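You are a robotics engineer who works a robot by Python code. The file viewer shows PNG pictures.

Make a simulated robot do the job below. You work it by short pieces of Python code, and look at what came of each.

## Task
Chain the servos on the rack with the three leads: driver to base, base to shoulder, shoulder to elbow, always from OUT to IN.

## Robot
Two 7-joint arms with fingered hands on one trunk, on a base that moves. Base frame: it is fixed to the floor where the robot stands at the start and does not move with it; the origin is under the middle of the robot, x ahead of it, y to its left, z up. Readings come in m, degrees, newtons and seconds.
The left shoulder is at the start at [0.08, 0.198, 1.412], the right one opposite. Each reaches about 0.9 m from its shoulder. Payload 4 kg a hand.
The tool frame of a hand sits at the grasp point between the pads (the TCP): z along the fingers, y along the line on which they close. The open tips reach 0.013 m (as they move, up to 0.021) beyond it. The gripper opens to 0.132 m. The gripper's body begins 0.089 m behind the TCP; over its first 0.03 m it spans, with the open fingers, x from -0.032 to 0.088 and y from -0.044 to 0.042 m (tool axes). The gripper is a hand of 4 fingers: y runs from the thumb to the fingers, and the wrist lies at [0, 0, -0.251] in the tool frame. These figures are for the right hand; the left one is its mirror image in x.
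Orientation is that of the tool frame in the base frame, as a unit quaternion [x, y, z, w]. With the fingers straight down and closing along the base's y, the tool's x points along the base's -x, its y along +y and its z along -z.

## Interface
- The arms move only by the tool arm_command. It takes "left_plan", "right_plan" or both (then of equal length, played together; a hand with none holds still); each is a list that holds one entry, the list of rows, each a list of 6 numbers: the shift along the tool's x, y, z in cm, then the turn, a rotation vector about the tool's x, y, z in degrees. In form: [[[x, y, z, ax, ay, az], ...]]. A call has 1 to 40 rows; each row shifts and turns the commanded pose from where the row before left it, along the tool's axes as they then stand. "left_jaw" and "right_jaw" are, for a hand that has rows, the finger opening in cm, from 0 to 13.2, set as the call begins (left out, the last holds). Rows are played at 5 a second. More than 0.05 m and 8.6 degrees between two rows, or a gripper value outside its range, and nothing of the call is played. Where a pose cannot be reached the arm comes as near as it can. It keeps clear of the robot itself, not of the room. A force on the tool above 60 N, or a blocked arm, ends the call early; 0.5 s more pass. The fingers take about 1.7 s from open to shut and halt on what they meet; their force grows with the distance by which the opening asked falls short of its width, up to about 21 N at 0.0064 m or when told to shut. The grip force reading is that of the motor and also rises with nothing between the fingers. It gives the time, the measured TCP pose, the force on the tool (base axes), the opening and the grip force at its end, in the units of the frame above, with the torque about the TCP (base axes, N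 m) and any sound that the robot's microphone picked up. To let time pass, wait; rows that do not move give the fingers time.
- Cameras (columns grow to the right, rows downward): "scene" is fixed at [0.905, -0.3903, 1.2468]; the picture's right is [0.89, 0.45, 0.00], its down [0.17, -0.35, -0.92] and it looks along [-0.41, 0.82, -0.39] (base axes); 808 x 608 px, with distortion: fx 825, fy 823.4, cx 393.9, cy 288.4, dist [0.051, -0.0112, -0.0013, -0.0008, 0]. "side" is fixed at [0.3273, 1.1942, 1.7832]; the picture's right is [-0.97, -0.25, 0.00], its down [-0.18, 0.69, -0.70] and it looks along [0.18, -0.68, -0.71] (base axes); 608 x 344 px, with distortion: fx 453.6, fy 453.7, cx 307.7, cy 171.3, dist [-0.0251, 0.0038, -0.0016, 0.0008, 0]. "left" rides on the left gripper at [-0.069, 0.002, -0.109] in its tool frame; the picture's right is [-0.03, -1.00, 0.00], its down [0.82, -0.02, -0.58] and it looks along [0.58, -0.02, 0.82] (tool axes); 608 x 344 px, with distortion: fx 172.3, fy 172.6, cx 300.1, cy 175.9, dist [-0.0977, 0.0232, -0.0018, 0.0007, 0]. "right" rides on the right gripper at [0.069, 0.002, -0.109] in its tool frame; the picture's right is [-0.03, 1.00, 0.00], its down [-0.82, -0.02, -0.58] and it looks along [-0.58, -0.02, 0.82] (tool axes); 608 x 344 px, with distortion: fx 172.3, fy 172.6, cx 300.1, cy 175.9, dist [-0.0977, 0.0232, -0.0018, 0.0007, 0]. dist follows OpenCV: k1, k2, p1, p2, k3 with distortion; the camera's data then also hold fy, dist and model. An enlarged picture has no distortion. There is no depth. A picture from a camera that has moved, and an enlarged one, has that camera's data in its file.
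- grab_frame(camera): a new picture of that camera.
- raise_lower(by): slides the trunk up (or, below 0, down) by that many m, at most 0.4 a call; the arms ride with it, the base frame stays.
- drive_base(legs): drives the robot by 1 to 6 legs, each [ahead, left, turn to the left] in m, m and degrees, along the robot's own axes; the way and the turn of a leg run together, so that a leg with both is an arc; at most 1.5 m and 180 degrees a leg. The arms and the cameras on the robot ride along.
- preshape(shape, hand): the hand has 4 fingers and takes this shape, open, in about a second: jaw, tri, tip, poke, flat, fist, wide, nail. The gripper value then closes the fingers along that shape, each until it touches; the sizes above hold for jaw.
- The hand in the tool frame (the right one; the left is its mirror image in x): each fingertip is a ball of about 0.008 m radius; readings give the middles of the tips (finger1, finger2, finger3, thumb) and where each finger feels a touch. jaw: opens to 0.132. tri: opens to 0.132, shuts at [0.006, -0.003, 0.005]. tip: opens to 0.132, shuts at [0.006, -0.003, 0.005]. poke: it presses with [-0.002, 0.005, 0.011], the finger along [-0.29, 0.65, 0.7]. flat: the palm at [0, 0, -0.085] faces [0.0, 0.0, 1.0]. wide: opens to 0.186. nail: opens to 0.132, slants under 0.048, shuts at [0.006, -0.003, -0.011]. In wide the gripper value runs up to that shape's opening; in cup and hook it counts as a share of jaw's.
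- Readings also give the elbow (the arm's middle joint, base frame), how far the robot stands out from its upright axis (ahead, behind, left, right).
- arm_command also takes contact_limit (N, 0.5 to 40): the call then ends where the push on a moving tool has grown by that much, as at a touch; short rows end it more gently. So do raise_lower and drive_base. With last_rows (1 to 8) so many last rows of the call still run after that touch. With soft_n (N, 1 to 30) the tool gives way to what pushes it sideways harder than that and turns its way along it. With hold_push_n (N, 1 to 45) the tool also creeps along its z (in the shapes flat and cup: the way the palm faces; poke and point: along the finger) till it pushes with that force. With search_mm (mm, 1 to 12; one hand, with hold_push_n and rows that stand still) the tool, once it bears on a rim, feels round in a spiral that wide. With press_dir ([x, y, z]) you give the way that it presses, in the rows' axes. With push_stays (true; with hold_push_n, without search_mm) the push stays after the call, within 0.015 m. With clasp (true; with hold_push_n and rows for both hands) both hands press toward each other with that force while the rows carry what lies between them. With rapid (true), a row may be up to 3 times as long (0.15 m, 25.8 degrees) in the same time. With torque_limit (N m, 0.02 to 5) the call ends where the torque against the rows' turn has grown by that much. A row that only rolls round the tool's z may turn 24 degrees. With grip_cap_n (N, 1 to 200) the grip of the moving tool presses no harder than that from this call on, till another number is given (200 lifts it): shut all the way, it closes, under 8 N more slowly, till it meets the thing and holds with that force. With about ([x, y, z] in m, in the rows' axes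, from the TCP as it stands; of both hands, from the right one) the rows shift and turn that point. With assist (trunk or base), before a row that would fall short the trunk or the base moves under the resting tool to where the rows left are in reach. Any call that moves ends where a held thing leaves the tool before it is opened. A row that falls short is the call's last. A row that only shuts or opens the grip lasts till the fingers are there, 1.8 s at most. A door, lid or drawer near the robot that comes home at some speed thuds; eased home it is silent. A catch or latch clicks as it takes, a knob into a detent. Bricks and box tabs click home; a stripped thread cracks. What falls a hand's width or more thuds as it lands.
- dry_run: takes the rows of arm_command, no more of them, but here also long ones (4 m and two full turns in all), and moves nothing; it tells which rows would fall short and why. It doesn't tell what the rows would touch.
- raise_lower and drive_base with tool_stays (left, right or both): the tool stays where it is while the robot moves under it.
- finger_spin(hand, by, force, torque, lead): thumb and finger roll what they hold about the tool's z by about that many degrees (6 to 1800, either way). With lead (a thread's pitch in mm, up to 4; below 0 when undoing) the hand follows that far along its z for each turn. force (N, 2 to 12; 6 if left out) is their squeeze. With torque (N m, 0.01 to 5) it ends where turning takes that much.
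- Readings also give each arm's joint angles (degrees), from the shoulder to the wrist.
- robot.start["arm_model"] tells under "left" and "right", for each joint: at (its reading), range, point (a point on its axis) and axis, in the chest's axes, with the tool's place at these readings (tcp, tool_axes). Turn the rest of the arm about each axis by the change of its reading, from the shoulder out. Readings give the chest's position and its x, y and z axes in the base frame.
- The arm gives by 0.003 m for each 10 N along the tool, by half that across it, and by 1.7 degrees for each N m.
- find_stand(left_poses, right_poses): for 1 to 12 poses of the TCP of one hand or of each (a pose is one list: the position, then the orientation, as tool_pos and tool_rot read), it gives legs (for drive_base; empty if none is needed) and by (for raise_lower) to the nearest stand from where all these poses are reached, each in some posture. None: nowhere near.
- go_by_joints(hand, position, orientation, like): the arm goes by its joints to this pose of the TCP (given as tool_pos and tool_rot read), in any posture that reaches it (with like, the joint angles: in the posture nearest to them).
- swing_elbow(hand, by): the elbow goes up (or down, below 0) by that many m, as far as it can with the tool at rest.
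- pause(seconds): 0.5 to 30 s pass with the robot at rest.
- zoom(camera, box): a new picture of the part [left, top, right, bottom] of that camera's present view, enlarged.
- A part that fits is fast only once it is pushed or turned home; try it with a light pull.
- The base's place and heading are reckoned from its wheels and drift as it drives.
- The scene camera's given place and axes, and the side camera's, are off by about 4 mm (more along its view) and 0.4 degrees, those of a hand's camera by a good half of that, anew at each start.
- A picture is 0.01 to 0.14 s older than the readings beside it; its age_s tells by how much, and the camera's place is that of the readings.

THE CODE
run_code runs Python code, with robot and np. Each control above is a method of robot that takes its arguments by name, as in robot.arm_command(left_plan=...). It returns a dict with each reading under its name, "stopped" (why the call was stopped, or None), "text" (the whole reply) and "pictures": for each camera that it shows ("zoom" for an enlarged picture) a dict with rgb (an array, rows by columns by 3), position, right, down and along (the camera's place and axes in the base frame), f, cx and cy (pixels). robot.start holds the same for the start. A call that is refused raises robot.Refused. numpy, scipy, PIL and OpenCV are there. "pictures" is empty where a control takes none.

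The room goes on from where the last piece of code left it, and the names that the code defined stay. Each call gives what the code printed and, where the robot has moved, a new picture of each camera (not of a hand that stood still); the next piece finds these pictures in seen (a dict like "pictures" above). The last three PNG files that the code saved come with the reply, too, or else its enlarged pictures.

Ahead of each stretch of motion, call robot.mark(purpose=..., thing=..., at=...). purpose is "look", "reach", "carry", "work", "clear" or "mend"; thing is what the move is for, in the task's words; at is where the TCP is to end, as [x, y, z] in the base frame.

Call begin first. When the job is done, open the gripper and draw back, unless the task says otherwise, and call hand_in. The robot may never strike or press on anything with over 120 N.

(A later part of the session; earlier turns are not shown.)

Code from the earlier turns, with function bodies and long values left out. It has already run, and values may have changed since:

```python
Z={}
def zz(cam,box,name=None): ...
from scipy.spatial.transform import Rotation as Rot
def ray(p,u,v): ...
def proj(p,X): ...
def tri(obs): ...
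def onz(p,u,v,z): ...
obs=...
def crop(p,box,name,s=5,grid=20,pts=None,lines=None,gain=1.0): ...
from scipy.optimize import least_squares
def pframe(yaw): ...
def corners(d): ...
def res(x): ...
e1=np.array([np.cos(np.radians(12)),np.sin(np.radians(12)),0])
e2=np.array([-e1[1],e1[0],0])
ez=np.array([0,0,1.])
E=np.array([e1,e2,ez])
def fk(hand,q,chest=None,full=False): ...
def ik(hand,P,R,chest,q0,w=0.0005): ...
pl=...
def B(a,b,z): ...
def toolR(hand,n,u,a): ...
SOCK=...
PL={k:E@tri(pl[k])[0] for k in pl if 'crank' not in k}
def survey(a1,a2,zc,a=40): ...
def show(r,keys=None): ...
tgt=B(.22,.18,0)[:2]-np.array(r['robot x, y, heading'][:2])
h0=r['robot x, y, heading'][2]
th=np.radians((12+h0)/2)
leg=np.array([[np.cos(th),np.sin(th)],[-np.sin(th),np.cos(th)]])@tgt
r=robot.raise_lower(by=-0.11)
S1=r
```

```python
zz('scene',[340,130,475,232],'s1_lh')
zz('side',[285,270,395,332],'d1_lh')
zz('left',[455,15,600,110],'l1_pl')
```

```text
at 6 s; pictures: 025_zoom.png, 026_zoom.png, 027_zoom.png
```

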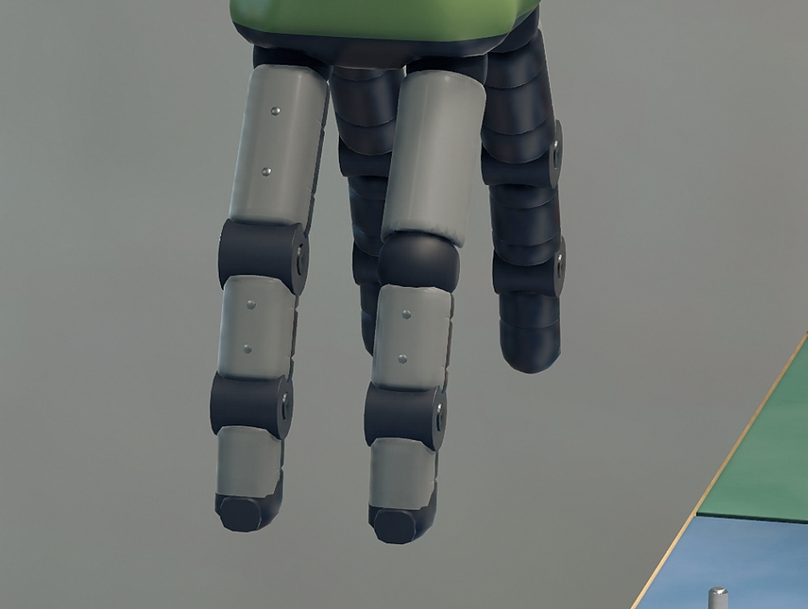

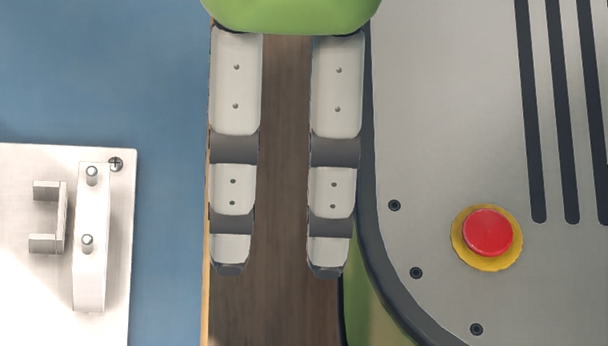

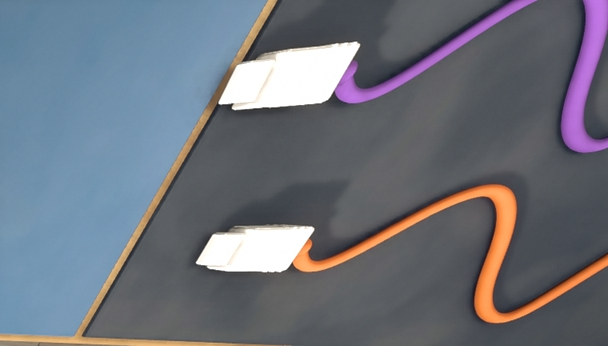

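```python
def pose(r,h): return np.array(r[h+'_tool_pos']),Rot.from_quat(r[h+'_tool_rot']).as_matrix()
def tips(r,h):
    P,R=pose(r,h);return P+np.array(r[h+'_fingertips'])@R.T
def circ_lines(p,C,rad=.008,col=(255,0,0)):
    d=C-p['position'];d/=np.linalg.norm(d);a=np.cross(d,[.3,.2,1]);a/=np.linalg.norm(a);b=np.cross(d,a)
    t=np.linspace(0,2*np.pi,37);q=proj(p,C+rad*(np.outer(np.cos(t),a)+np.outer(np.sin(t),b)))
    return [(q[i],q[i+1],col) for i in range(36)]
def overlay_tips(name,r,h,box,out,s=2,p=None,gain=1.6):
    p=p or Z[name];L=[]
    for C in tips(r,h):L+=circ_lines(p,C)
    print(name,proj(p,tips(r,h)))
    return crop(p,box,out,s,grid=40,lines=L,gain=gain)
overlay_tips('s1_rh',S1,'right',[150,190,590,590],'a.png')
overlay_tips('s1_lh',S1,'left',[190,290,600,590],'b.png')
overlay_tips('d1_lh',S1,'left',[180,170,380,320],'c.png',4)
```

```text
s1_rh [[214.1453 204.9359]
 [434.0623 210.2145]
 [496.958  458.6045]
 [241.1384 437.8963]]
s1_lh [[541.2317 305.7644]
 [408.8988 299.1944]
 [258.6922 461.0915]
 [412.1209 473.3533]]
d1_lh [[241.4682 232.0884]
 [334.4113 235.507 ]
 [330.6599 -94.1569]
 [242.821  -96.8841]]
at 6 s; pictures: a.png, b.png, c.png
```

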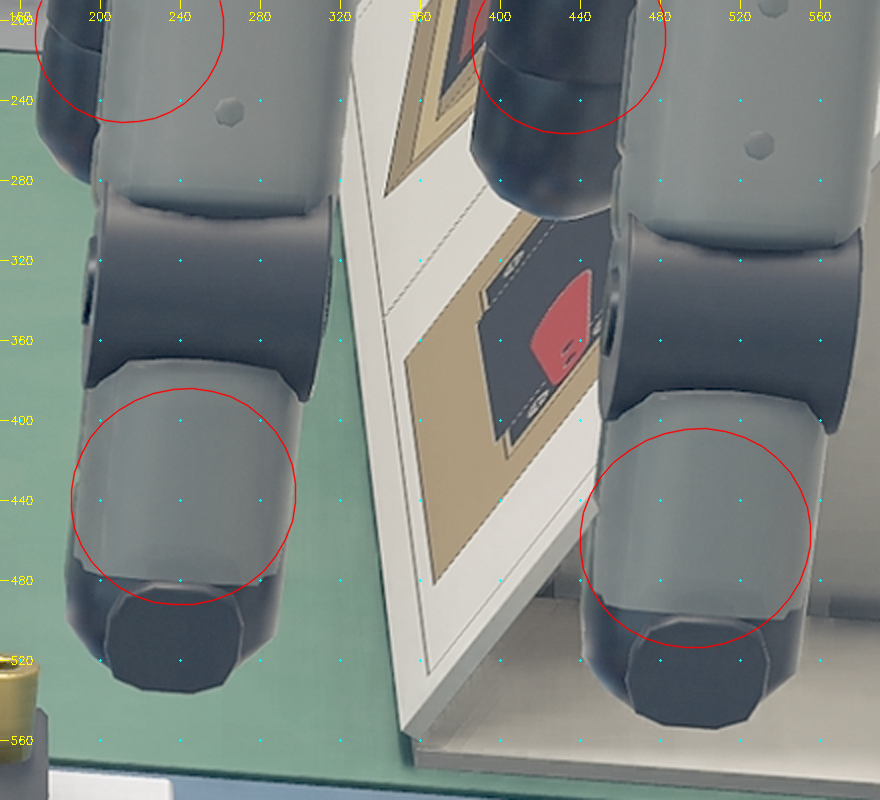

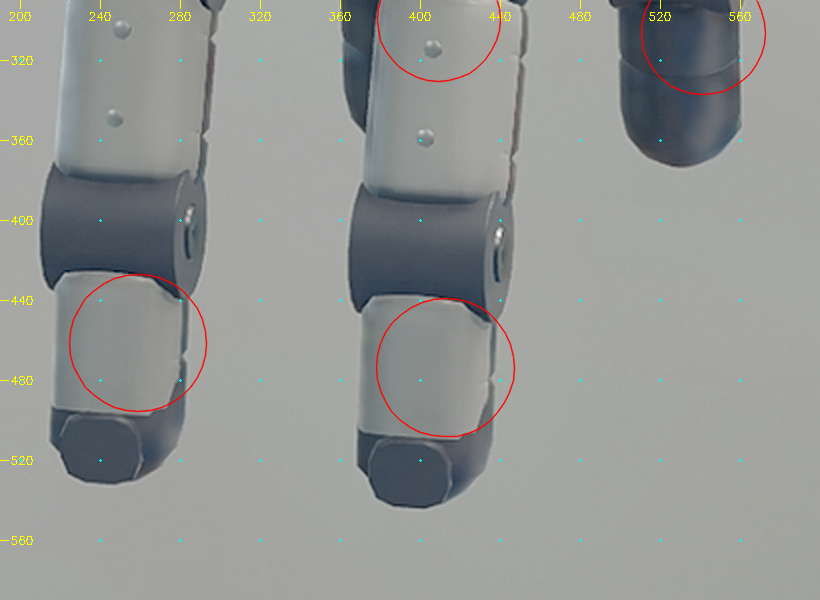

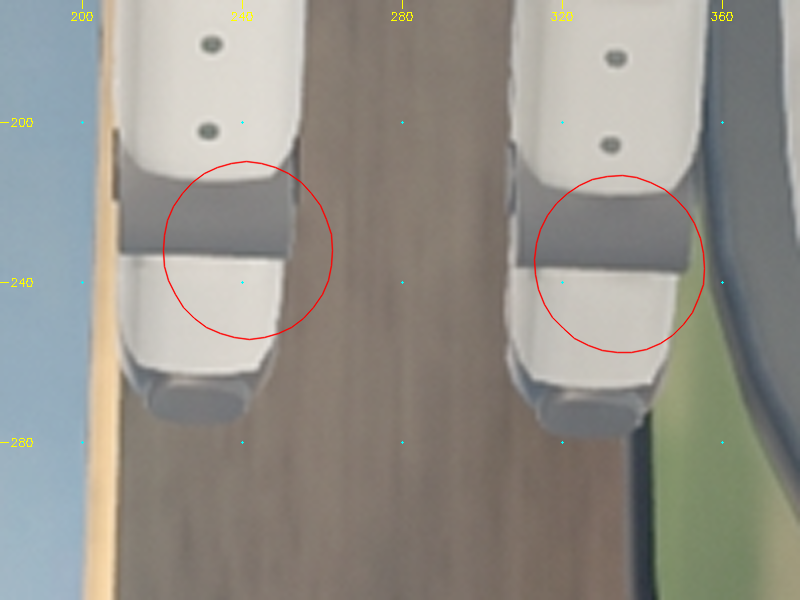

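```python
# which camera each picture belongs to
def camof(n):
    return {'s':'scene','d':'side','r':'right','l':'left'}[n[0]]
OLD=('r_rack','r_leads')   # taken before the drive
CAL={c:np.zeros(6) for c in['scene','side','right','left']};CAL['odo']=np.zeros(3)
def corr(p,cam,cal=None,old=False,extra=None):
    cal=cal or CAL
    if isinstance(p,str):p=Z[p]
    A=np.stack([p['right'],p['down'],p['along']],1);U,_,V=np.linalg.svd(A);A=U@V
    d=cal[cam]+(extra if extra is not None else 0)
    pos=p['position']+A@d[:3];A=A@Rot.from_rotvec(d[3:]).as_matrix()
    if old or cam in('scene','side'):
        o=cal['odo'];Rz=Rot.from_rotvec([0,0,o[2]]).as_matrix();c=np.array([.18,.21,0])
        pos=Rz@(pos-c)+c+np.array([o[0],o[1],0]);A=Rz@A
    q=dict(p);q.update(position=pos,right=A[:,0],down=A[:,1],along=A[:,2]);return q
def C(n): return corr(Z[n],camof(n),old=n in OLD)
OB={k:list(v) for k,v in obs.items() if 'tip' not in k}
for k,o in {'ba_out':('r1_A',107,252.5),'ba_in':('r1_A',182.5,251.5),'el_out':('r1_A',368,249),'el_in':('r1_A',444.5,247.5),'screw1':('r1_A',128,322),
 'drv':('r1_B',164.5,228.5),'sh_out':('r1_B',419.5,232),'sh_in':('r1_B',501.5,230.5),'screw2':('r1_B',548,306)}.items(): OB[k].append(o)
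KN=[]
t=tips(S1,'right');KN+=[('s1_rh',t[0],214,246,'r1'),('s1_rh',t[1],431,252,'r1'),('s1_rh',t[2],496,500,'r1'),('s1_rh',t[3],237.5,482,'r1')]
t=tips(S1,'left');KN+=[('s1_lh',t[0],530,342,'l1'),('s1_lh',t[2],249,497,'l1'),('s1_lh',t[3],403,510,'l1'),('d1_lh',t[0],229,253,'l1'),('d1_lh',t[1],327,256,'l1')]
def bundle():
    global CAL,PT
    names=list(OB);X0=np.array([tri([(C(n),u,v) for n,u,v in OB[k]])[0] for k in names])
    grp=sorted({k[4] for k in KN});hp=sorted({n.split('_')[0] for k in OB for n,_,_ in OB[k] if n[0] in'rl'})
    def un(x):
        cal={c:x[6*i:6*i+6] for i,c in enumerate(['scene','side','right','left'])};cal['odo']=x[24:27]
        i=27;X=x[i:i+3*len(names)].reshape(-1,3);i+=3*len(names);G=x[i:i+3*len(grp)].reshape(-1,3);i+=3*len(grp);H=x[i:].reshape(-1,6)
        return cal,X,G,H
    def f(x):
        cal,X,G,H=un(x);r=[];cache={}
        def cc(n):
            if n not in cache: cache[n]=corr(Z[n],camof(n),cal,n in OLD,H[hp.index(n.split('_')[0])] if n.split('_')[0] in hp else None)
            return cache[n]
        for j,k in enumerate(names):
            for n,u,v in OB[k]: r+=list((proj(cc(n),X[j])[0]-[u,v])/(1.0 if 'board' not in k else 3))
        for n,P,u,v,g in KN: r+=list((proj(cc(n),P+G[grp.index(g)])[0]-[u,v])/3)
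        for c in['scene','side']: r+=list(cal[c]/np.array([.0025,.0025,.004,.0045,.0045,.0045]))
        for c in['right','left']: r+=list(cal[c]/np.array([.0014,.0014,.002,.0027,.0027,.0027]))
        r+=list(cal['odo']/[.004,.004,.006])+list(G.ravel()/.001)+list((H/np.array([.0007]*3+[.002]*3)).ravel())
        return np.array(r)
    s=least_squares(f,np.r_[np.zeros(27),X0.ravel(),np.zeros(3*len(grp)+6*len(hp))],x_scale=1e-3)
    CAL,X,G,H=un(s.x);PT=dict(zip(names,X))
    print('cost',s.cost,len(s.fun));print({k:np.round(v*1000,1) for k,v in CAL.items()});print(grp,G*1000,hp,H*1000)
    for k in names:print(k,E@PT[k])
bundle()
for k,o in pl.items():
    X,r_=tri([(C(n),u,v) for n,u,v in o]);print(k,E@X,r_)
```

```text
cost 11.621756628352518 143
{'scene': array([ 1. , -2.8,  2.3,  5.9,  2.9,  1.3]), 'side': array([ 1. , -1.2,  1. ,  3. ,  1. , -0.2]), 'right': array([ 0.1, -0.1, -0.6, -0.8,  0.8, -1.7]), 'left': array([ 0., -0.,  0.,  0., -0., -0.]), 'odo': array([-1.4, -3.6, -0.5])}
['l1', 'r1'] [[-0.3519 -0.0824  0.0369]
 [ 0.6482 -0.0432 -0.5715]] ['r', 'r1'] [[-0.1712 -0.0189  0.0466 -0.1242 -0.7638 -0.3963]
 [ 0.1886 -0.0009 -0.1144 -0.2965  1.1803 -0.5409]]
sh_in [0.8394 0.2982 0.8483]
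sh_out [0.8394 0.2723 0.8484]
drv [0.8391 0.1903 0.8354]
el_in [0.8387 0.1084 0.8484]
el_out [0.8385 0.0822 0.8483]
ba_in [0.8382 0.0184 0.8483]
ba_out [ 0.8382 -0.0077  0.8483]
screw1 [ 0.8699 -0.0373  0.8144]
screw2 [0.8714 0.3281 0.8145]
boardc [ 0.7859 -0.0486  0.8123]
boardc2 [0.7877 0.3397 0.8122]
or_far [0.5857 0.3233 0.809 ] [1.2912 0.6003 1.2907]
pu_far [0.6286 0.349  0.8085] [0.9304 0.5943 1.1934]
gr_far [0.6914 0.4903 0.8083] [1.1856 0.4904 1.2934]
gr_near [0.6961 0.138  0.8088] [0.8199 0.8201 1.3254]
pu_near [ 0.6665 -0.0013  0.8096] [0.4631 0.2066 0.5151]
or_near [ 0.6018 -0.0291  0.8101] [0.4162 0.3749 0.0504]
crank_pin [0.7163 0.3723 0.8169] [0.1831 0.3472 0.3805]
crank_hub [0.7523 0.3685 0.8141] [0.6946 0.1065 0.7814]
at 6 s; pictures: none, as the robot has not moved
```

```python
from scipy.spatial.transform import Slerp
from scipy.interpolate import CubicSpline, PchipInterpolator
LAST=S1
def chest(r): return np.array(r['chest position']),np.array(r['chest axes']).T
def rows_from(poses,P0,R0):
    rows=[]
    for P,R in poses:
        rows.append([float(v) for v in np.r_[R0.T@(P-P0)*100,np.degrees(Rot.from_matrix(R0.T@R).as_rotvec())]]);P0,R0=P,R
    return rows
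def dense(way,n=60):
    """way: list of (P,R); smooth curve through them"""
    P=np.array([w[0] for w in way]);Rs=Rot.from_matrix(np.array([w[1] for w in way]))
    d=[max(np.linalg.norm(P[i+1]-P[i])/.04,np.degrees((Rs[i].inv()*Rs[i+1]).magnitude())/8,1e-3) for i in range(len(P)-1)]
    t=np.r_[0,np.cumsum(d)];tt=np.linspace(0,t[-1],n*len(d)+1)
    return PchipInterpolator(t,P@E.T)(tt)@E,Slerp(t,Rs)(np.clip(tt,0,t[-1]))
def sample(way,vp=.035,vr=8.0,N=None,ease=.25):
    P,Rs=dense(way)
    ds=np.maximum(np.linalg.norm(np.diff(P,axis=0),axis=1)/vp,np.degrees((Rs[:-1].inv()*Rs[1:]).magnitude())/vr)+1e-9
    s=np.r_[0,np.cumsum(ds)];S=s[-1]
    n=N or max(2,int(np.ceil(S))+2)
    v=np.ones(n)
    if n>=5: v[0]=v[-1]=.35;v[1]=v[-2]=.75
    elif n>=3: v[0]=v[-1]=.6
    q=np.clip(np.cumsum(v)/v.sum()*S,0,S)
    Pq=np.stack([np.interp(q,s,P[:,i]) for i in range(3)],1);Rq=Slerp(s,Rs)(q).as_matrix()
    return list(zip(Pq,Rq))
def plan(h,way,**k):
    P0,R0=pose(LAST,h);return rows_from(sample([(P0,R0)]+way,**k),P0,R0)
def brief(r,hs=('left','right')):
    print('t',r['time'],'stopped:',r['stopped'])
    for h in hs:
        P,R=pose(r,h)
        print(h,'bench',E@P,'F',E@np.array(r[h+'_wrist_force']),'T',E@np.array(r[h+'_wrist_torque']),'w',r[h+'_width'],'grip',r[h+'_grip_force'],'q',r[h+'_joint angles'])
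        print('   tips',r[h+'_fingertips'])
    known=('time','left_','right_','trunk','robot x','stands','chest')
    for l in r['text'].split('\n'):
        if not l.startswith(known) or 'touch' in l or 'mean' in l: print('  >',l)
def cmd(**k):
    global LAST
    for h in('left','right'):
        if h+'_plan' in k:k[h+'_plan']=[k[h+'_plan']]
    LAST=robot.arm_command(**k);brief(LAST,[h for h in('left','right') if h+'_plan' in k]);return LAST
def yawv(deg): return np.cos(np.radians(deg))*e1+np.sin(np.radians(deg))*e2
for n,a,b in[('d_far',(196,258),(192,297)),('r_leads',(536,124),(571,117))]:
    A_,B_=E@onz(C(n),*a,.809),E@onz(C(n),*b,.807);print(A_,B_,np.degrees(np.arctan2(*(B_-A_)[[1,0]])))
Rg=toolR('left',yawv(90),ez,40);Pg=B(.6914,.4903,.806)
Ppre=Pg-.045*Rg[:,2]+.01*ez
qg,err=ik('left',Ppre,Rg,chest(LAST),np.array([-5,-3,26,74,98,122,-43.]));print(qg,err)
P0,R0=pose(LAST,'left')
way=[]
for s_ in np.linspace(0,1,9)[1:]:
    Rz=Rot.from_rotvec(ez*np.radians(-270)*s_).as_matrix()
    Rend=Rot.from_rotvec(ez*np.radians(-270)).as_matrix()@R0
    dR=Rot.from_matrix(Rg@Rend.T).as_rotvec()
    way.append((P0+(Ppre-P0)*s_+ez*.035*np.sin(np.pi*s_),Rot.from_rotvec(dR*s_).as_matrix()@Rz@R0))
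rows=plan('left',way,vr=8.3);print(len(rows))
print(robot.dry_run(left_plan=[rows])['text'])
```

```text
[0.692  0.4776 0.809 ] [0.6917 0.5038 0.807 ] 90.58650562221914
[0.6887 0.4727 0.809 ] [0.6907 0.5062 0.807 ] 86.62163868819546
[ -9.8321  -4.627   31.0709  78.419   86.5573 137.0547 -54.4221] 4.0982908737582024e-07
35
every row is in reach
left fingertips at the last pose, as now bent (base frame): [[0.504, 0.597, 0.859], [0.51, 0.57, 0.836], [0.655, 0.6, 0.836], [0.649, 0.627, 0.859]]
at 6 s; pictures: scene, side
```

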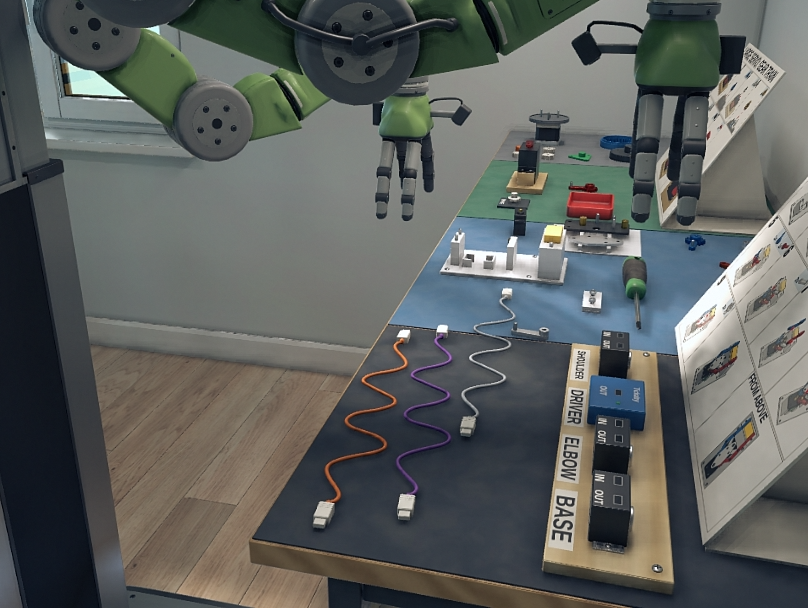

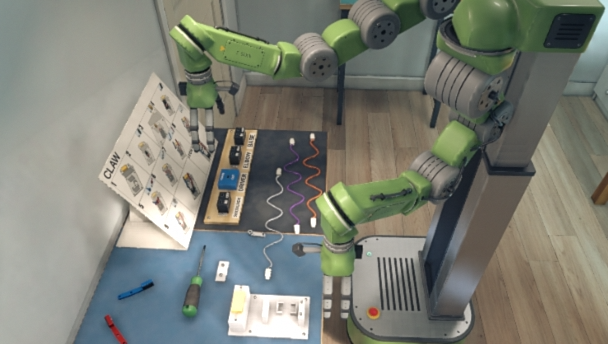

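```python
robot.mark(purpose='reach',thing='grey lead, plug for the driver OUT',at=Ppre.tolist())
r=cmd(left_plan=rows,left_jaw=2.4)
S2=r
```

```text
t 14.2 stopped: None
left bench [0.6899 0.4619 0.8505] F [0.4598 0.7201 0.    ] T [-0.0489  0.0104 -0.01  ] w 0.0236 grip 0.0 q [-10.0, -24.8, 79.3, 35.9, 100.4, 118.6, -32.6]
   tips [[-0.018, 0.0202, -0.0108], [0.0176, 0.0198, -0.0116], [0.0183, -0.0202, -0.0116], [-0.0191, -0.0206, -0.0112]]
  > left joints allow a turn about the tool's z of: [150.0, -230.0]
at 14 s; pictures: scene, left, side
```

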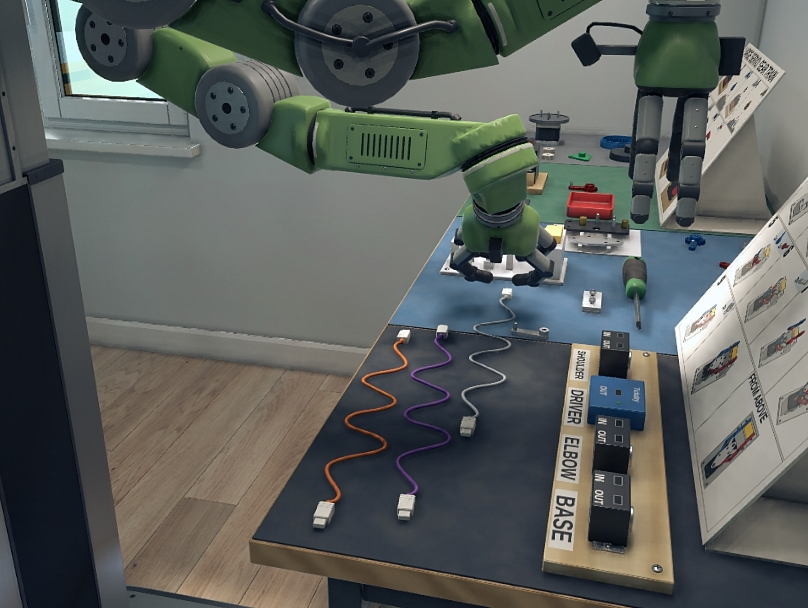

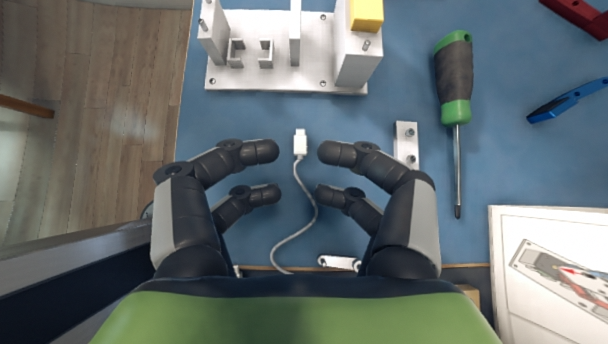

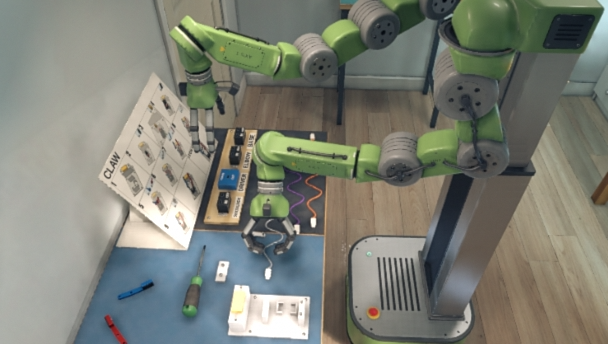

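```python
zz('left',[230,110,370,215],'l2_a')
zz('scene',[435,215,570,316],'s2_a')
zz('side',[220,215,322,290],'d2_a')
print(r['text'])
```

```text
time: 14.2
left_tool_pos: [0.5788, 0.5952, 0.8505]
left_tool_rot: [0.732, -0.59, -0.264, -0.215]
left_wrist_force: [0.3, 0.8, 0.0]
left_wrist_torque: [-0.05, 0.0, -0.01]
left_width: 0.0236
left_grip_force: 0.0
left_shape: nail
left_fingertips: [[-0.018, 0.0202, -0.0108], [0.0176, 0.0198, -0.0116], [0.0183, -0.0202, -0.0116], [-0.0191, -0.0206, -0.0112]]
left_joint angles: [-10.0, -24.8, 79.3, 35.9, 100.4, 118.6, -32.6]
left_elbow: [0.306, 0.4245, 1.0814]
right_tool_pos: [0.7917, 0.3915, 1.0389]
right_tool_rot: [-0.108, 0.994, -0.001, -0.001]
right_wrist_force: [0.2, -0.8, 0.1]
right_wrist_torque: [0.01, -0.02, -0.02]
right_width: 0.1315
right_grip_force: 0.1
right_shape: nail
right_fingertips: [[0.019, 0.0739, 0.006], [-0.0179, 0.0745, 0.0047], [-0.0185, -0.0744, 0.0051], [0.0177, -0.0742, 0.0048]]
right_joint angles: [-23.9, 70.1, -13.7, 62.1, 104.0, 165.7, 37.9]
right_elbow: [0.5604, 0.2225, 1.1783]
left joints allow a turn about the tool's z of: [150.0, -230.0]
trunk travel left (down, up): [-0.711, 0.129]
robot x, y, heading: [0.1821, 0.2115, 12.2]
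stands out: [0.696, 0.275, 0.311, 0.286]
chest position: [0.1859, 0.2111, 1.2988]
chest axes: [[0.9767, 0.2144, -0.0029], [-0.2144, 0.9767, -0.0008], [0.0026, 0.0014, 1.0]]
at 14 s; pictures: 032_zoom.png, 033_zoom.png, 034_zoom.png
```

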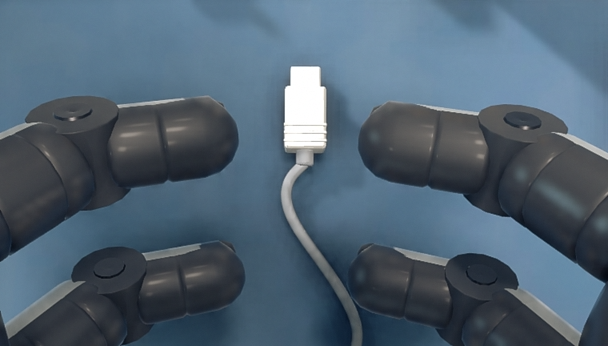

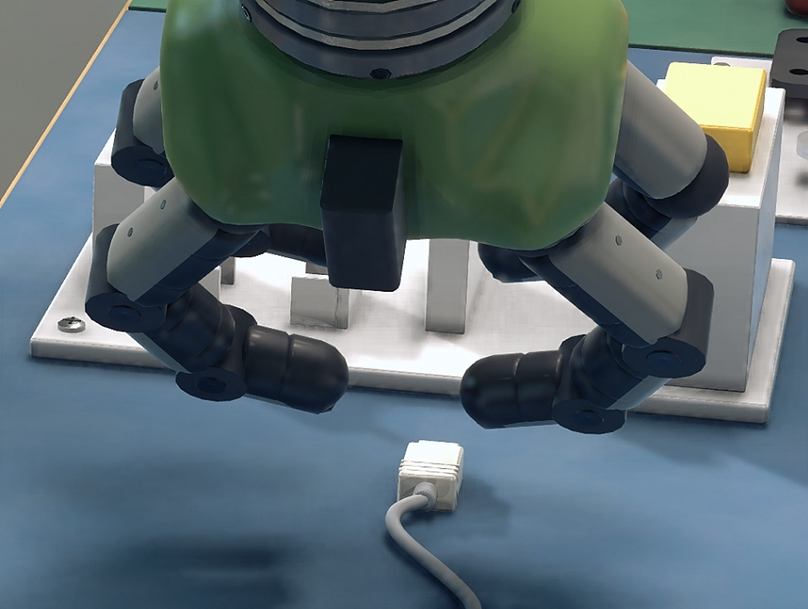

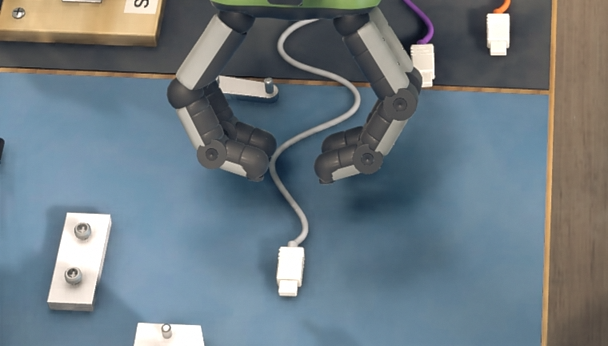

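```python
W_,T_,L_,NW,NT,NL=.0129,.0085,.0198,.0096,.0042,.0071
def plug_edges(O,Rp):
    """Rp columns n,w,u ; O = middle of the body's front face"""
    out=[]
    for (a,b,w,t) in[(-L_,0,W_/2,T_/2),(0,NL,NW/2,NT/2)]:
        c=np.array([[x,y,z] for x in(a,b) for y in(-w,w) for z in(-t,t)])@Rp.T+O
        for i in range(8):
            for j in(1,2,4):
                if not i&j: out.append((c[i],c[i|j]))
    return out
def plug_lines(p,O,Rp,col=(255,0,0)): return [(*proj(p,np.array(e)),col) for e in plug_edges(O,Rp)]
def flatR(deg): n=yawv(deg);return np.stack([n,np.cross(ez,n),ez],1)
p=C('l2_a')
for q,z in[((290,66),.8073),((321,66),.8073),((285,86),.8095),((326,86),.8095),((284,148),.8095),((325,148),.8095)]: print(q,E@onz(p,*q,z))
X,rr=tri([(p,305.5,86),(C('s2_a'),436,444),(C('d2_a'),289,281)]);print(E@X,rr)
X,rr=tri([(p,304.5,148),(C('s2_a'),427,473),(C('d2_a'),291,246)]);print(E@X,rr)
for q in[(56,130),(264,125),(264,306),(76,309)]: print('driver',E@onz(C('r1_B'),*q,.8354))
for q in[(386,162),(548,160),(532,263),(381,264)]: print('shoulder',E@onz(C('r1_B'),*q,.8483))
def tcp_for(h,G,R,pair=None):
    xh=pair if pair is not None else (.018 if h=='left' else -.018)
    return G-R@np.array([xh,0,.005])
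for a in(60,65,70):
    for h,ks in(('left',['gr_far','pu_far','drv','sh_in']),('right',['gr_near','or_near','ba_in','el_in'])):
        for k in ks:
            if k in PL: R=toolR(h,e2*(1 if 'far' in k else -1),ez,a);G=B(*PL[k])+.007*ez
            else: R=toolR(h,-ez,-e1,a);G=PT[k]+.013*ez
            q,e=ik(h,tcp_for(h,G,R),R,chest(LAST),np.array([-10,-10,50,50,100,110,0.]));print(a,h,k,np.round(q),round(e,3))
```

```text
(290, 66) [0.6875 0.5054 0.8073]
(321, 66) [0.6973 0.5056 0.8073]
(285, 86) [0.6861 0.4982 0.8095]
(326, 86) [0.6988 0.4985 0.8095]
(284, 148) [0.6863 0.4787 0.8095]
(325, 148) [0.6989 0.479  0.8095]
[0.6918 0.4989 0.8089] [0.7527 0.42   0.5189]
[0.6923 0.4786 0.8104] [0.224  0.3453 0.15  ]
driver [0.8104 0.1584 0.8354]
driver [0.8103 0.2231 0.8354]
driver [0.8642 0.2225 0.8354]
driver [0.864  0.1574 0.8354]
shoulder [0.8197 0.26   0.8483]
shoulder [0.8201 0.309  0.8483]
shoulder [0.8493 0.309  0.8483]
shoulder [0.8487 0.2604 0.8483]
60 left gr_far [-12.  -3.  29.  62.  78. 123. -36.] 0.0
60 left pu_far [-34.  -6.  35.  58.  54. 162. -51.] 0.0
60 left drv [-24.   2.  31.  73. 140.  94.  85.] 0.0
60 left sh_in [-10.  -4.  34.  81. 146.  97.  70.] 0.0
60 right gr_near [-44.  58. -12.  19.  86. 139.  -6.] 0.021
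60 right or_near [-35. -16.  46.  56.  53. 164. -51.] 0.0
60 right ba_in [ -7.  -6.  34.  82. 147.  97.  67.] 0.0
60 right el_in [-19.  -1.  33.  78. 141.  97.  79.] 0.0
65 left gr_far [-14.  -1.  28.  58.  73. 124. -33.] 0.0
65 left pu_far [-36.  -4.  35.  52.  49. 164. -51.] 0.0
65 left drv [-23.   6.  31.  70. 139. 101.  81.] 0.0
65 left sh_in [ -9.  -0.  34.  78. 143. 104.  66.] 0.0
65 right gr_near [-45.  57. -12.  19.  83. 140.  -7.] 0.087
65 right or_near [-37. -15.  50.  45.  51. 164. -47.] 0.0
65 right ba_in [ -6.  -2.  35.  79. 144. 104.  64.] 0.0
65 right el_in [-18.   3.  33.  75. 139. 104.  75.] 0.0
70 left gr_far [-15.   1.  25.  55.  68. 125. -30.] 0.0
70 left pu_far [-37.  -2.  38.  42.  47. 164. -47.] 0.0
70 left drv [-22.  10.  30.  67. 139. 107.  77.] 0.0
70 left sh_in [ -9.   4.  33.  74. 141. 112.  62.] 0.0
70 right gr_near [-46.  56. -12.  19.  80. 140.  -7.] 0.154
70 right or_near [-38. -12.  53.  34.  49. 164. -43.] 0.0
70 right ba_in [ -6.   3.  34.  75. 141. 112.  59.] 0.0
70 right el_in [-18.   7.  32.  71. 138. 111.  71.] 0.0
at 14 s; pictures: none, as the robot has not moved
```

```python
zz('scene',[560,0,780,165],'s2_rh')
p=C('s2_rh');P,R=pose(LAST,'right')
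L=[]
for x in np.arange(-.07,.091,.01): L.append((*proj(p,P+np.array([[x,0,-.07],[x,0,-.2]])@R.T),(255,0,0) if abs(x)<1e-6 else (255,255,255)))
for z in np.arange(-.2,-.069,.01): L.append((*proj(p,P+np.array([[-.07,0,z],[.09,0,z]])@R.T),(255,0,0) if abs(z+.1)<1e-6 else (255,255,255)))
crop(p,[0,0,808,450],'a.png',1,grid=0,lines=L,gain=1.5);
```

```text
at 14 s; pictures: a.png
```

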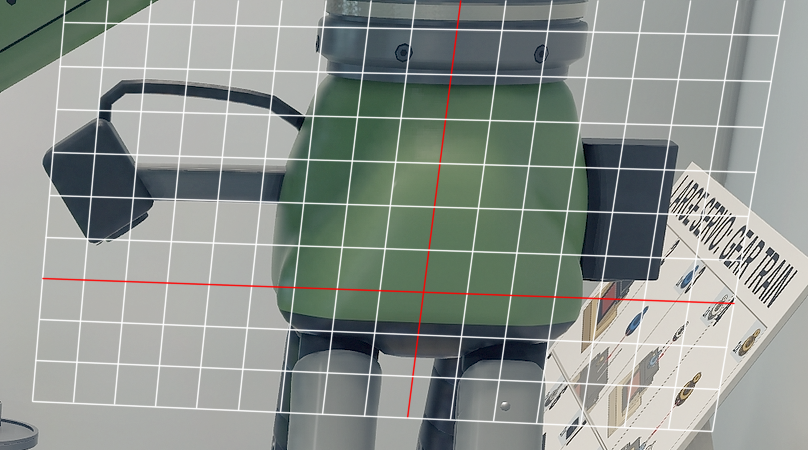

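```python
A1=71
Rg=toolR('left',yawv(90.4),ez,A1);Gg=B(.6923,.4837,.809)
Pg=tcp_for('left',Gg,Rg)
robot.mark(purpose='reach',thing='grey lead, plug for the driver OUT',at=Pg.tolist())
rows=plan('left',[(Pg+.014*ez,Rg)],vr=7)
d=robot.dry_run(left_plan=[rows]);print(len(rows),d['text'])
if 'every row is in reach' in d['text']:
    LAST=robot.preshape(shape='jaw',hand='left')
    r=cmd(left_plan=rows+[[0]*6],left_jaw=2.4);S3=r
    print('G',E@(tips(r,'left')[1:3].mean(0)))
```

```text
7 every row is in reach
left fingertips at the last pose, as now bent (base frame): [[0.559, 0.61, 0.863], [0.562, 0.598, 0.829], [0.601, 0.607, 0.829], [0.598, 0.618, 0.863]]
t 17.3 stopped: None
left bench [0.6937 0.4845 0.8419] F [-0.077   0.1186  0.1   ] T [-0.0237 -0.0154 -0.01  ] w 0.0288 grip 0.1 q [-17.3, -7.5, 59.3, 19.2, 70.9, 123.0, -18.9]
   tips [[-0.0176, 0.0156, 0.0043], [0.0181, 0.0147, 0.0036], [0.0182, -0.0143, 0.0044], [-0.0181, -0.024, 0.0038]]
  > left joints allow a turn about the tool's z of: [160.0, -210.0]
G [0.6935 0.4824 0.8234]
at 17 s; pictures: scene, left, side
```

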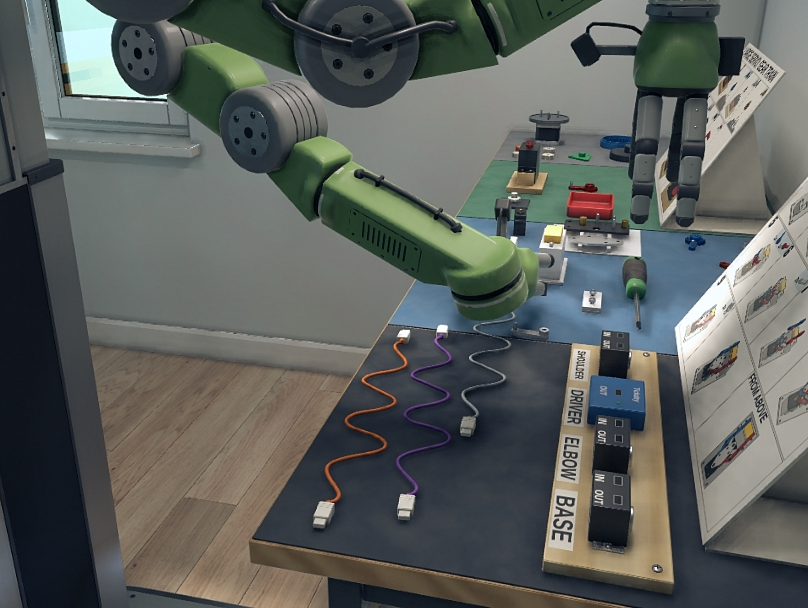

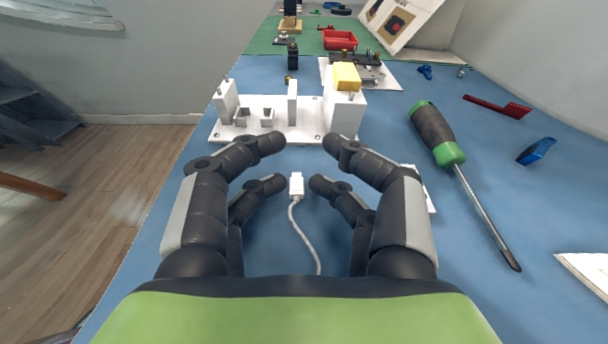

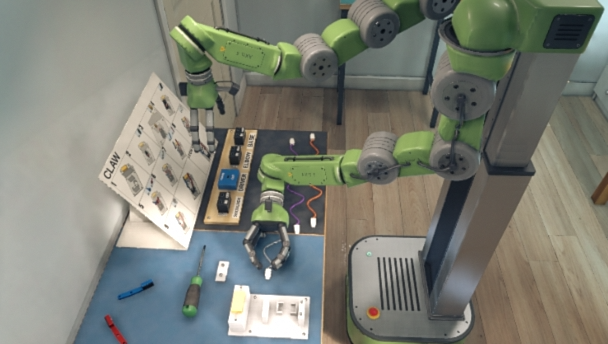

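```python
zz('left',[240,120,360,220],'l3_a')
zz('side',[220,225,322,290],'d3_a')
g=robot.grab_frame(camera='left');print(g['text']);print(g.keys())
print(open('now.json').read()[:1500])
```

```text
taken
dict_keys(['stopped', 'text', 'taken', 'pictures'])
{"scene": "pics/039_scene", "right": "pics/039_right", "left": "pics/039_left", "side": "pics/039_side"}
at 17 s; pictures: 040_zoom.png, 041_zoom.png
```

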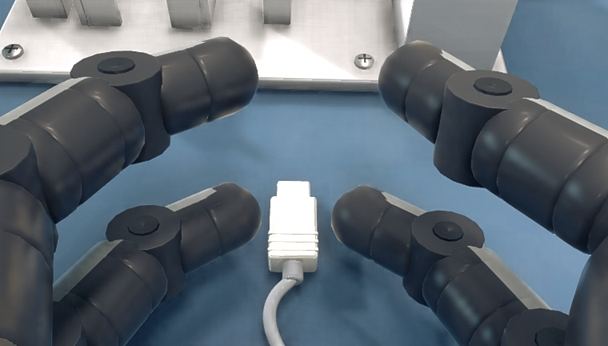

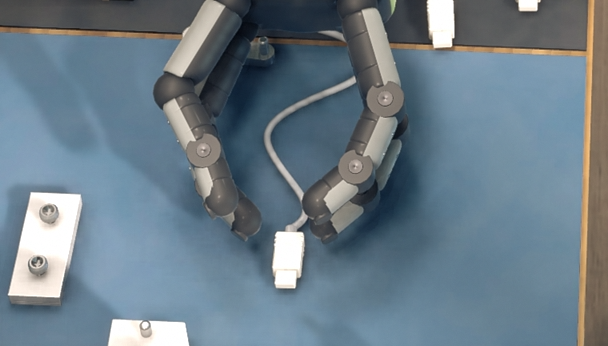

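```python
LAST=robot.pause(seconds=0.5);brief(LAST,['left']);S3=LAST
p=zz('left',[240,120,360,220],'l3_a')
overlay_tips('l3_a',LAST,'left',[150,20,460,300],'a.png',3,p=C('l3_a'));
```

```text
t 17.8 stopped: None
left bench [0.6936 0.4846 0.8418] F [-0.2519  0.258   0.2   ] T [-0.0216 -0.0056 -0.02  ] w 0.0232 grip 0.2 q [-17.3, -7.5, 59.3, 19.2, 70.9, 123.0, -18.9]
   tips [[-0.0183, 0.02, 0.0054], [0.018, 0.0206, 0.0045], [0.0179, -0.0202, 0.005], [-0.0179, -0.0196, 0.0048]]
  > left_mean force: [-0.12, -0.21, 0.01]
  > right_mean force: [-0.08, 0.03, 0.07]
l3_a [[211.5755  78.8919]
 [218.2557 218.7734]
 [385.0951 221.0397]
 [400.4948  86.8056]]
at 18 s; pictures: scene, left, side, a.png
```

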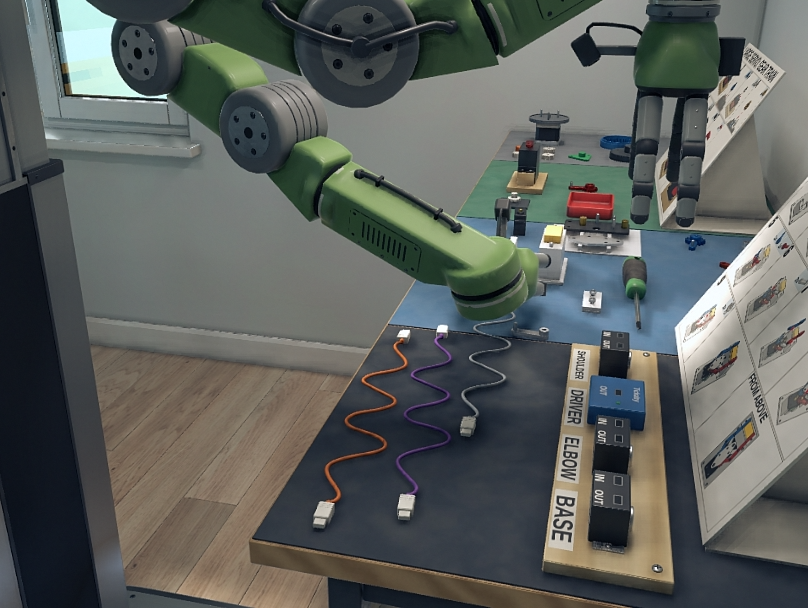

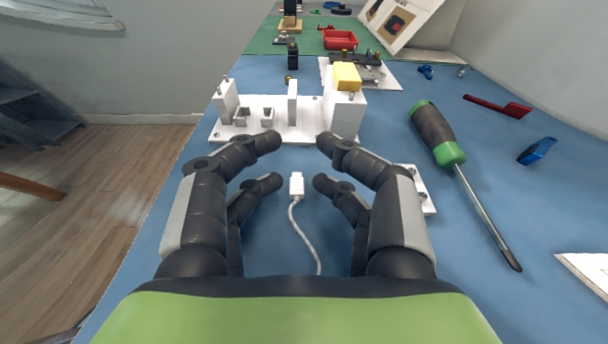

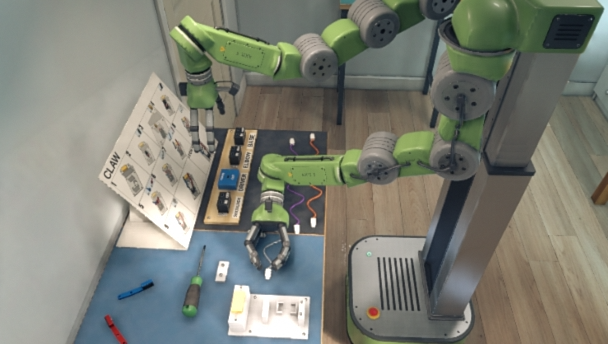

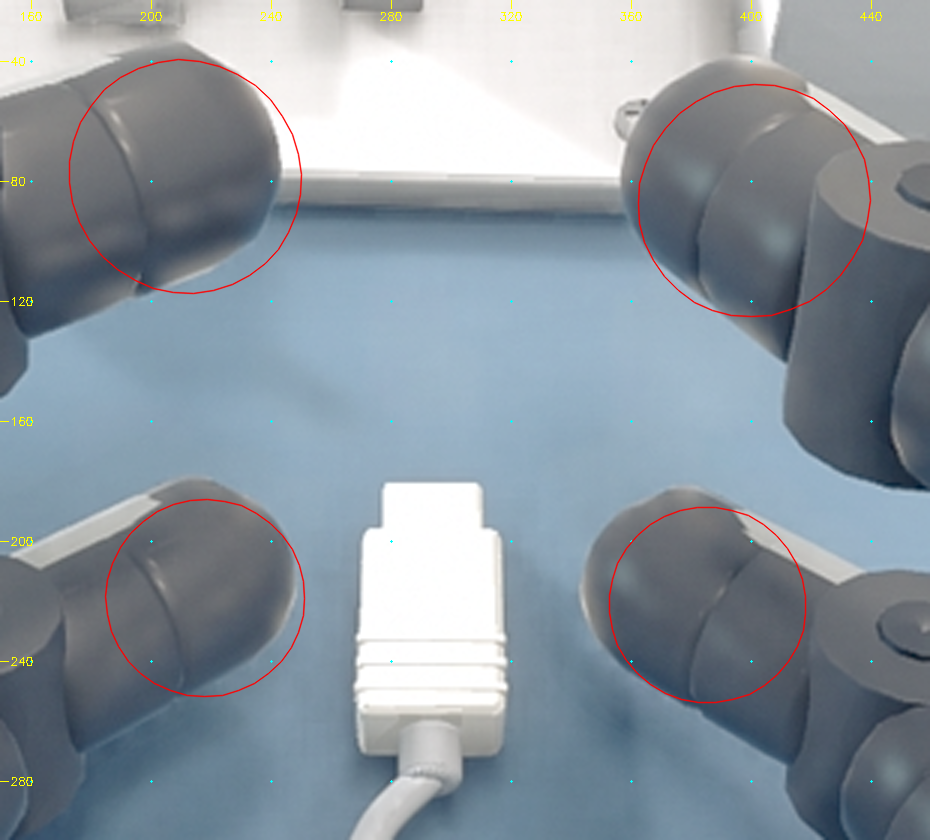

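```python
KT=[]
def nomtips(r,h,w):
    P,R=pose(r,h);s=1 if h=='right' else -1;y=w/2+.008
    return P+np.array([[.018*s,y,.005],[-.018*s,y,.005],[-.018*s,-y,.005],[.018*s,-y,.005]])@R.T
for P_,uv in zip(nomtips(S3,'left',.024),[(205,73),(214.5,213),(376,215),(395,78)]): KT.append(('l3_a',P_,*uv))
def bundle(verbose=True):
    global CAL,PT
    names=list(OB);X0=np.array([tri([(C(n),u,v) for n,u,v in OB[k]])[0] for k in names])
    grp=sorted({k[4] for k in KN});hp=sorted({n.split('_')[0] for k in OB for n,_,_ in OB[k] if n[0] in'rl'})
    def un(x):
        cal={c:x[6*i:6*i+6] for i,c in enumerate(['scene','side','right','left'])};cal['odo']=x[24:27]
        i=27;X=x[i:i+3*len(names)].reshape(-1,3);i+=3*len(names);G=x[i:i+3*len(grp)].reshape(-1,3);i+=3*len(grp);H=x[i:].reshape(-1,6)
        return cal,X,G,H
    def f(x):
        cal,X,G,H=un(x);r=[];cache={}
        def cc(n):
            if n not in cache: cache[n]=corr(Z[n],camof(n),cal,n in OLD,H[hp.index(n.split('_')[0])] if n.split('_')[0] in hp else None)
            return cache[n]
        for j,k in enumerate(names):
            for n,u,v in OB[k]: r+=list((proj(cc(n),X[j])[0]-[u,v])/(1.0 if 'board' not in k and 'plug' not in k else 2.5))
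        for n,P,u,v,g in KN: r+=list((proj(cc(n),P+G[grp.index(g)])[0]-[u,v])/3)
        for n,P,u,v in KT: r+=list((proj(corr(Z[n],camof(n),cal),P)[0]-[u,v])/1.5)
        for c in['scene','side']: r+=list(cal[c]/np.array([.0025,.0025,.004,.0045,.0045,.0045]))
        for c in['right','left']: r+=list(cal[c]/np.array([.0014,.0014,.002,.0027,.0027,.0027]))
        r+=list(cal['odo']/[.004,.004,.006])+list(G.ravel()/.001)+list((H/np.array([.0007]*3+[.002]*3)).ravel())
        return np.array(r)
    s=least_squares(f,np.r_[np.zeros(27),X0.ravel(),np.zeros(3*len(grp)+6*len(hp))],x_scale=1e-3)
    CAL,X,G,H=un(s.x);PT=dict(zip(names,X))
    print('cost',s.cost,len(s.fun));print({k:np.round(v*1000,1) for k,v in CAL.items()});print(grp,G*1000,hp,H*1000)
    if verbose:
        for k in names:print(k,E@PT[k])
OB['plug_gf_front']=[('l2_a',305.5,86),('s2_a',436,444),('d2_a',289,281),('l3_a',293.5,196)]
OB['plug_gf_rear']=[('l2_a',304.5,148),('s2_a',427,473),('d2_a',291,246),('l3_a',293.3,255)]
bundle()
```

```text
cost 18.36749542914209 179
{'scene': array([ 0.8, -2.8,  2.2,  5.6,  3.6,  0.3]), 'side': array([ 1. , -1.4,  1.3,  3.2,  0.7,  0.4]), 'right': array([-0.2,  0.3, -0.5, -1.3,  0.5, -1.7]), 'left': array([ 1.4,  1.5, -0.2, -0.1,  0.8, -0.3]), 'odo': array([-1.3, -3.5, -0.7])}
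['l1', 'r1'] [[ 0.3803 -0.1641 -0.0847]
 [ 1.044   0.0414 -0.468 ]] ['l2', 'l3', 'r', 'r1'] [[-0.6487 -0.5352 -0.1036  0.7766 -0.9058 -0.1823]
 [ 0.0365  0.3642 -0.0392 -0.4521  0.048  -0.0082]
 [-0.1477 -0.0095  0.051  -0.1783 -0.6369 -0.4893]
 [ 0.105   0.088  -0.1124 -0.5199  0.8934 -0.4325]]
sh_in [0.8401 0.2977 0.8486]
sh_out [0.84   0.2718 0.8487]
drv [0.8398 0.1899 0.8358]
el_in [0.8392 0.1079 0.8487]
el_out [0.8391 0.0817 0.8487]
ba_in [0.8387 0.018  0.8487]
ba_out [ 0.8387 -0.0081  0.8486]
screw1 [ 0.8704 -0.0378  0.8149]
screw2 [0.8721 0.3275 0.8148]
boardc [ 0.7865 -0.0491  0.8127]
boardc2 [0.7884 0.3392 0.8124]
plug_gf_front [0.6927 0.498  0.8094]
plug_gf_rear [0.6931 0.4781 0.8106]
at 18 s; pictures: none, as the robot has not moved
```

```python
def Gof(r,h,pair=None):
    P,R=pose(r,h);xh=pair if pair is not None else (.018 if h=='left' else -.018)
    return P+R@np.array([xh,0,.005])
def line(h,d,n):
    P,R=pose(LAST,h);v=R.T@np.array(d)*100/n
    return [[float(v[0]),float(v[1]),float(v[2]),0,0,0] for _ in range(n)]
print(E@Gof(LAST,'left'))
robot.mark(purpose='reach',thing='grey lead, plug for the driver OUT',at=Pg.tolist())
r=cmd(left_plan=line('left',B(-.0005,0,-.010),2)+line('left',B(0,0,-.008),5),contact_limit=3)
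print(E@Gof(LAST,'left'))
p=zz('left',[260,150,340,215],'l4_a');zz('side',[220,235,322,293],'d4_a');
```

```text
[0.6936 0.4835 0.8232]
t 19.8 stopped: stopped in row 7 (left hand): the force on the tool changed by as much as was asked; the commanded pose now lies on the row's line, as far along as the tool got
left bench [0.6945 0.4853 0.8279] F [0.2996 0.4475 0.1   ] T [0.0119 0.0077 0.    ] w 0.0232 grip 0.0 q [-17.2, -4.8, 55.1, 18.6, 72.0, 121.6, -16.2]
   tips [[-0.0183, 0.02, 0.0054], [0.018, 0.0206, 0.0045], [0.0179, -0.0202, 0.005], [-0.0179, -0.0196, 0.0048]]
  > left_touch: [-, -, [0.0244, -0.0188, 0.0091], -]
  > left joints allow a turn about the tool's z of: [160.0, -200.0]
  > stopped in row 7 (left hand): the force on the tool changed by as much as was asked; the commanded pose now lies on the row's line, as far along as the tool got
[0.6944 0.4842 0.8093]
at 20 s; pictures: scene, left, side, 047_zoom.png, 048_zoom.png
```

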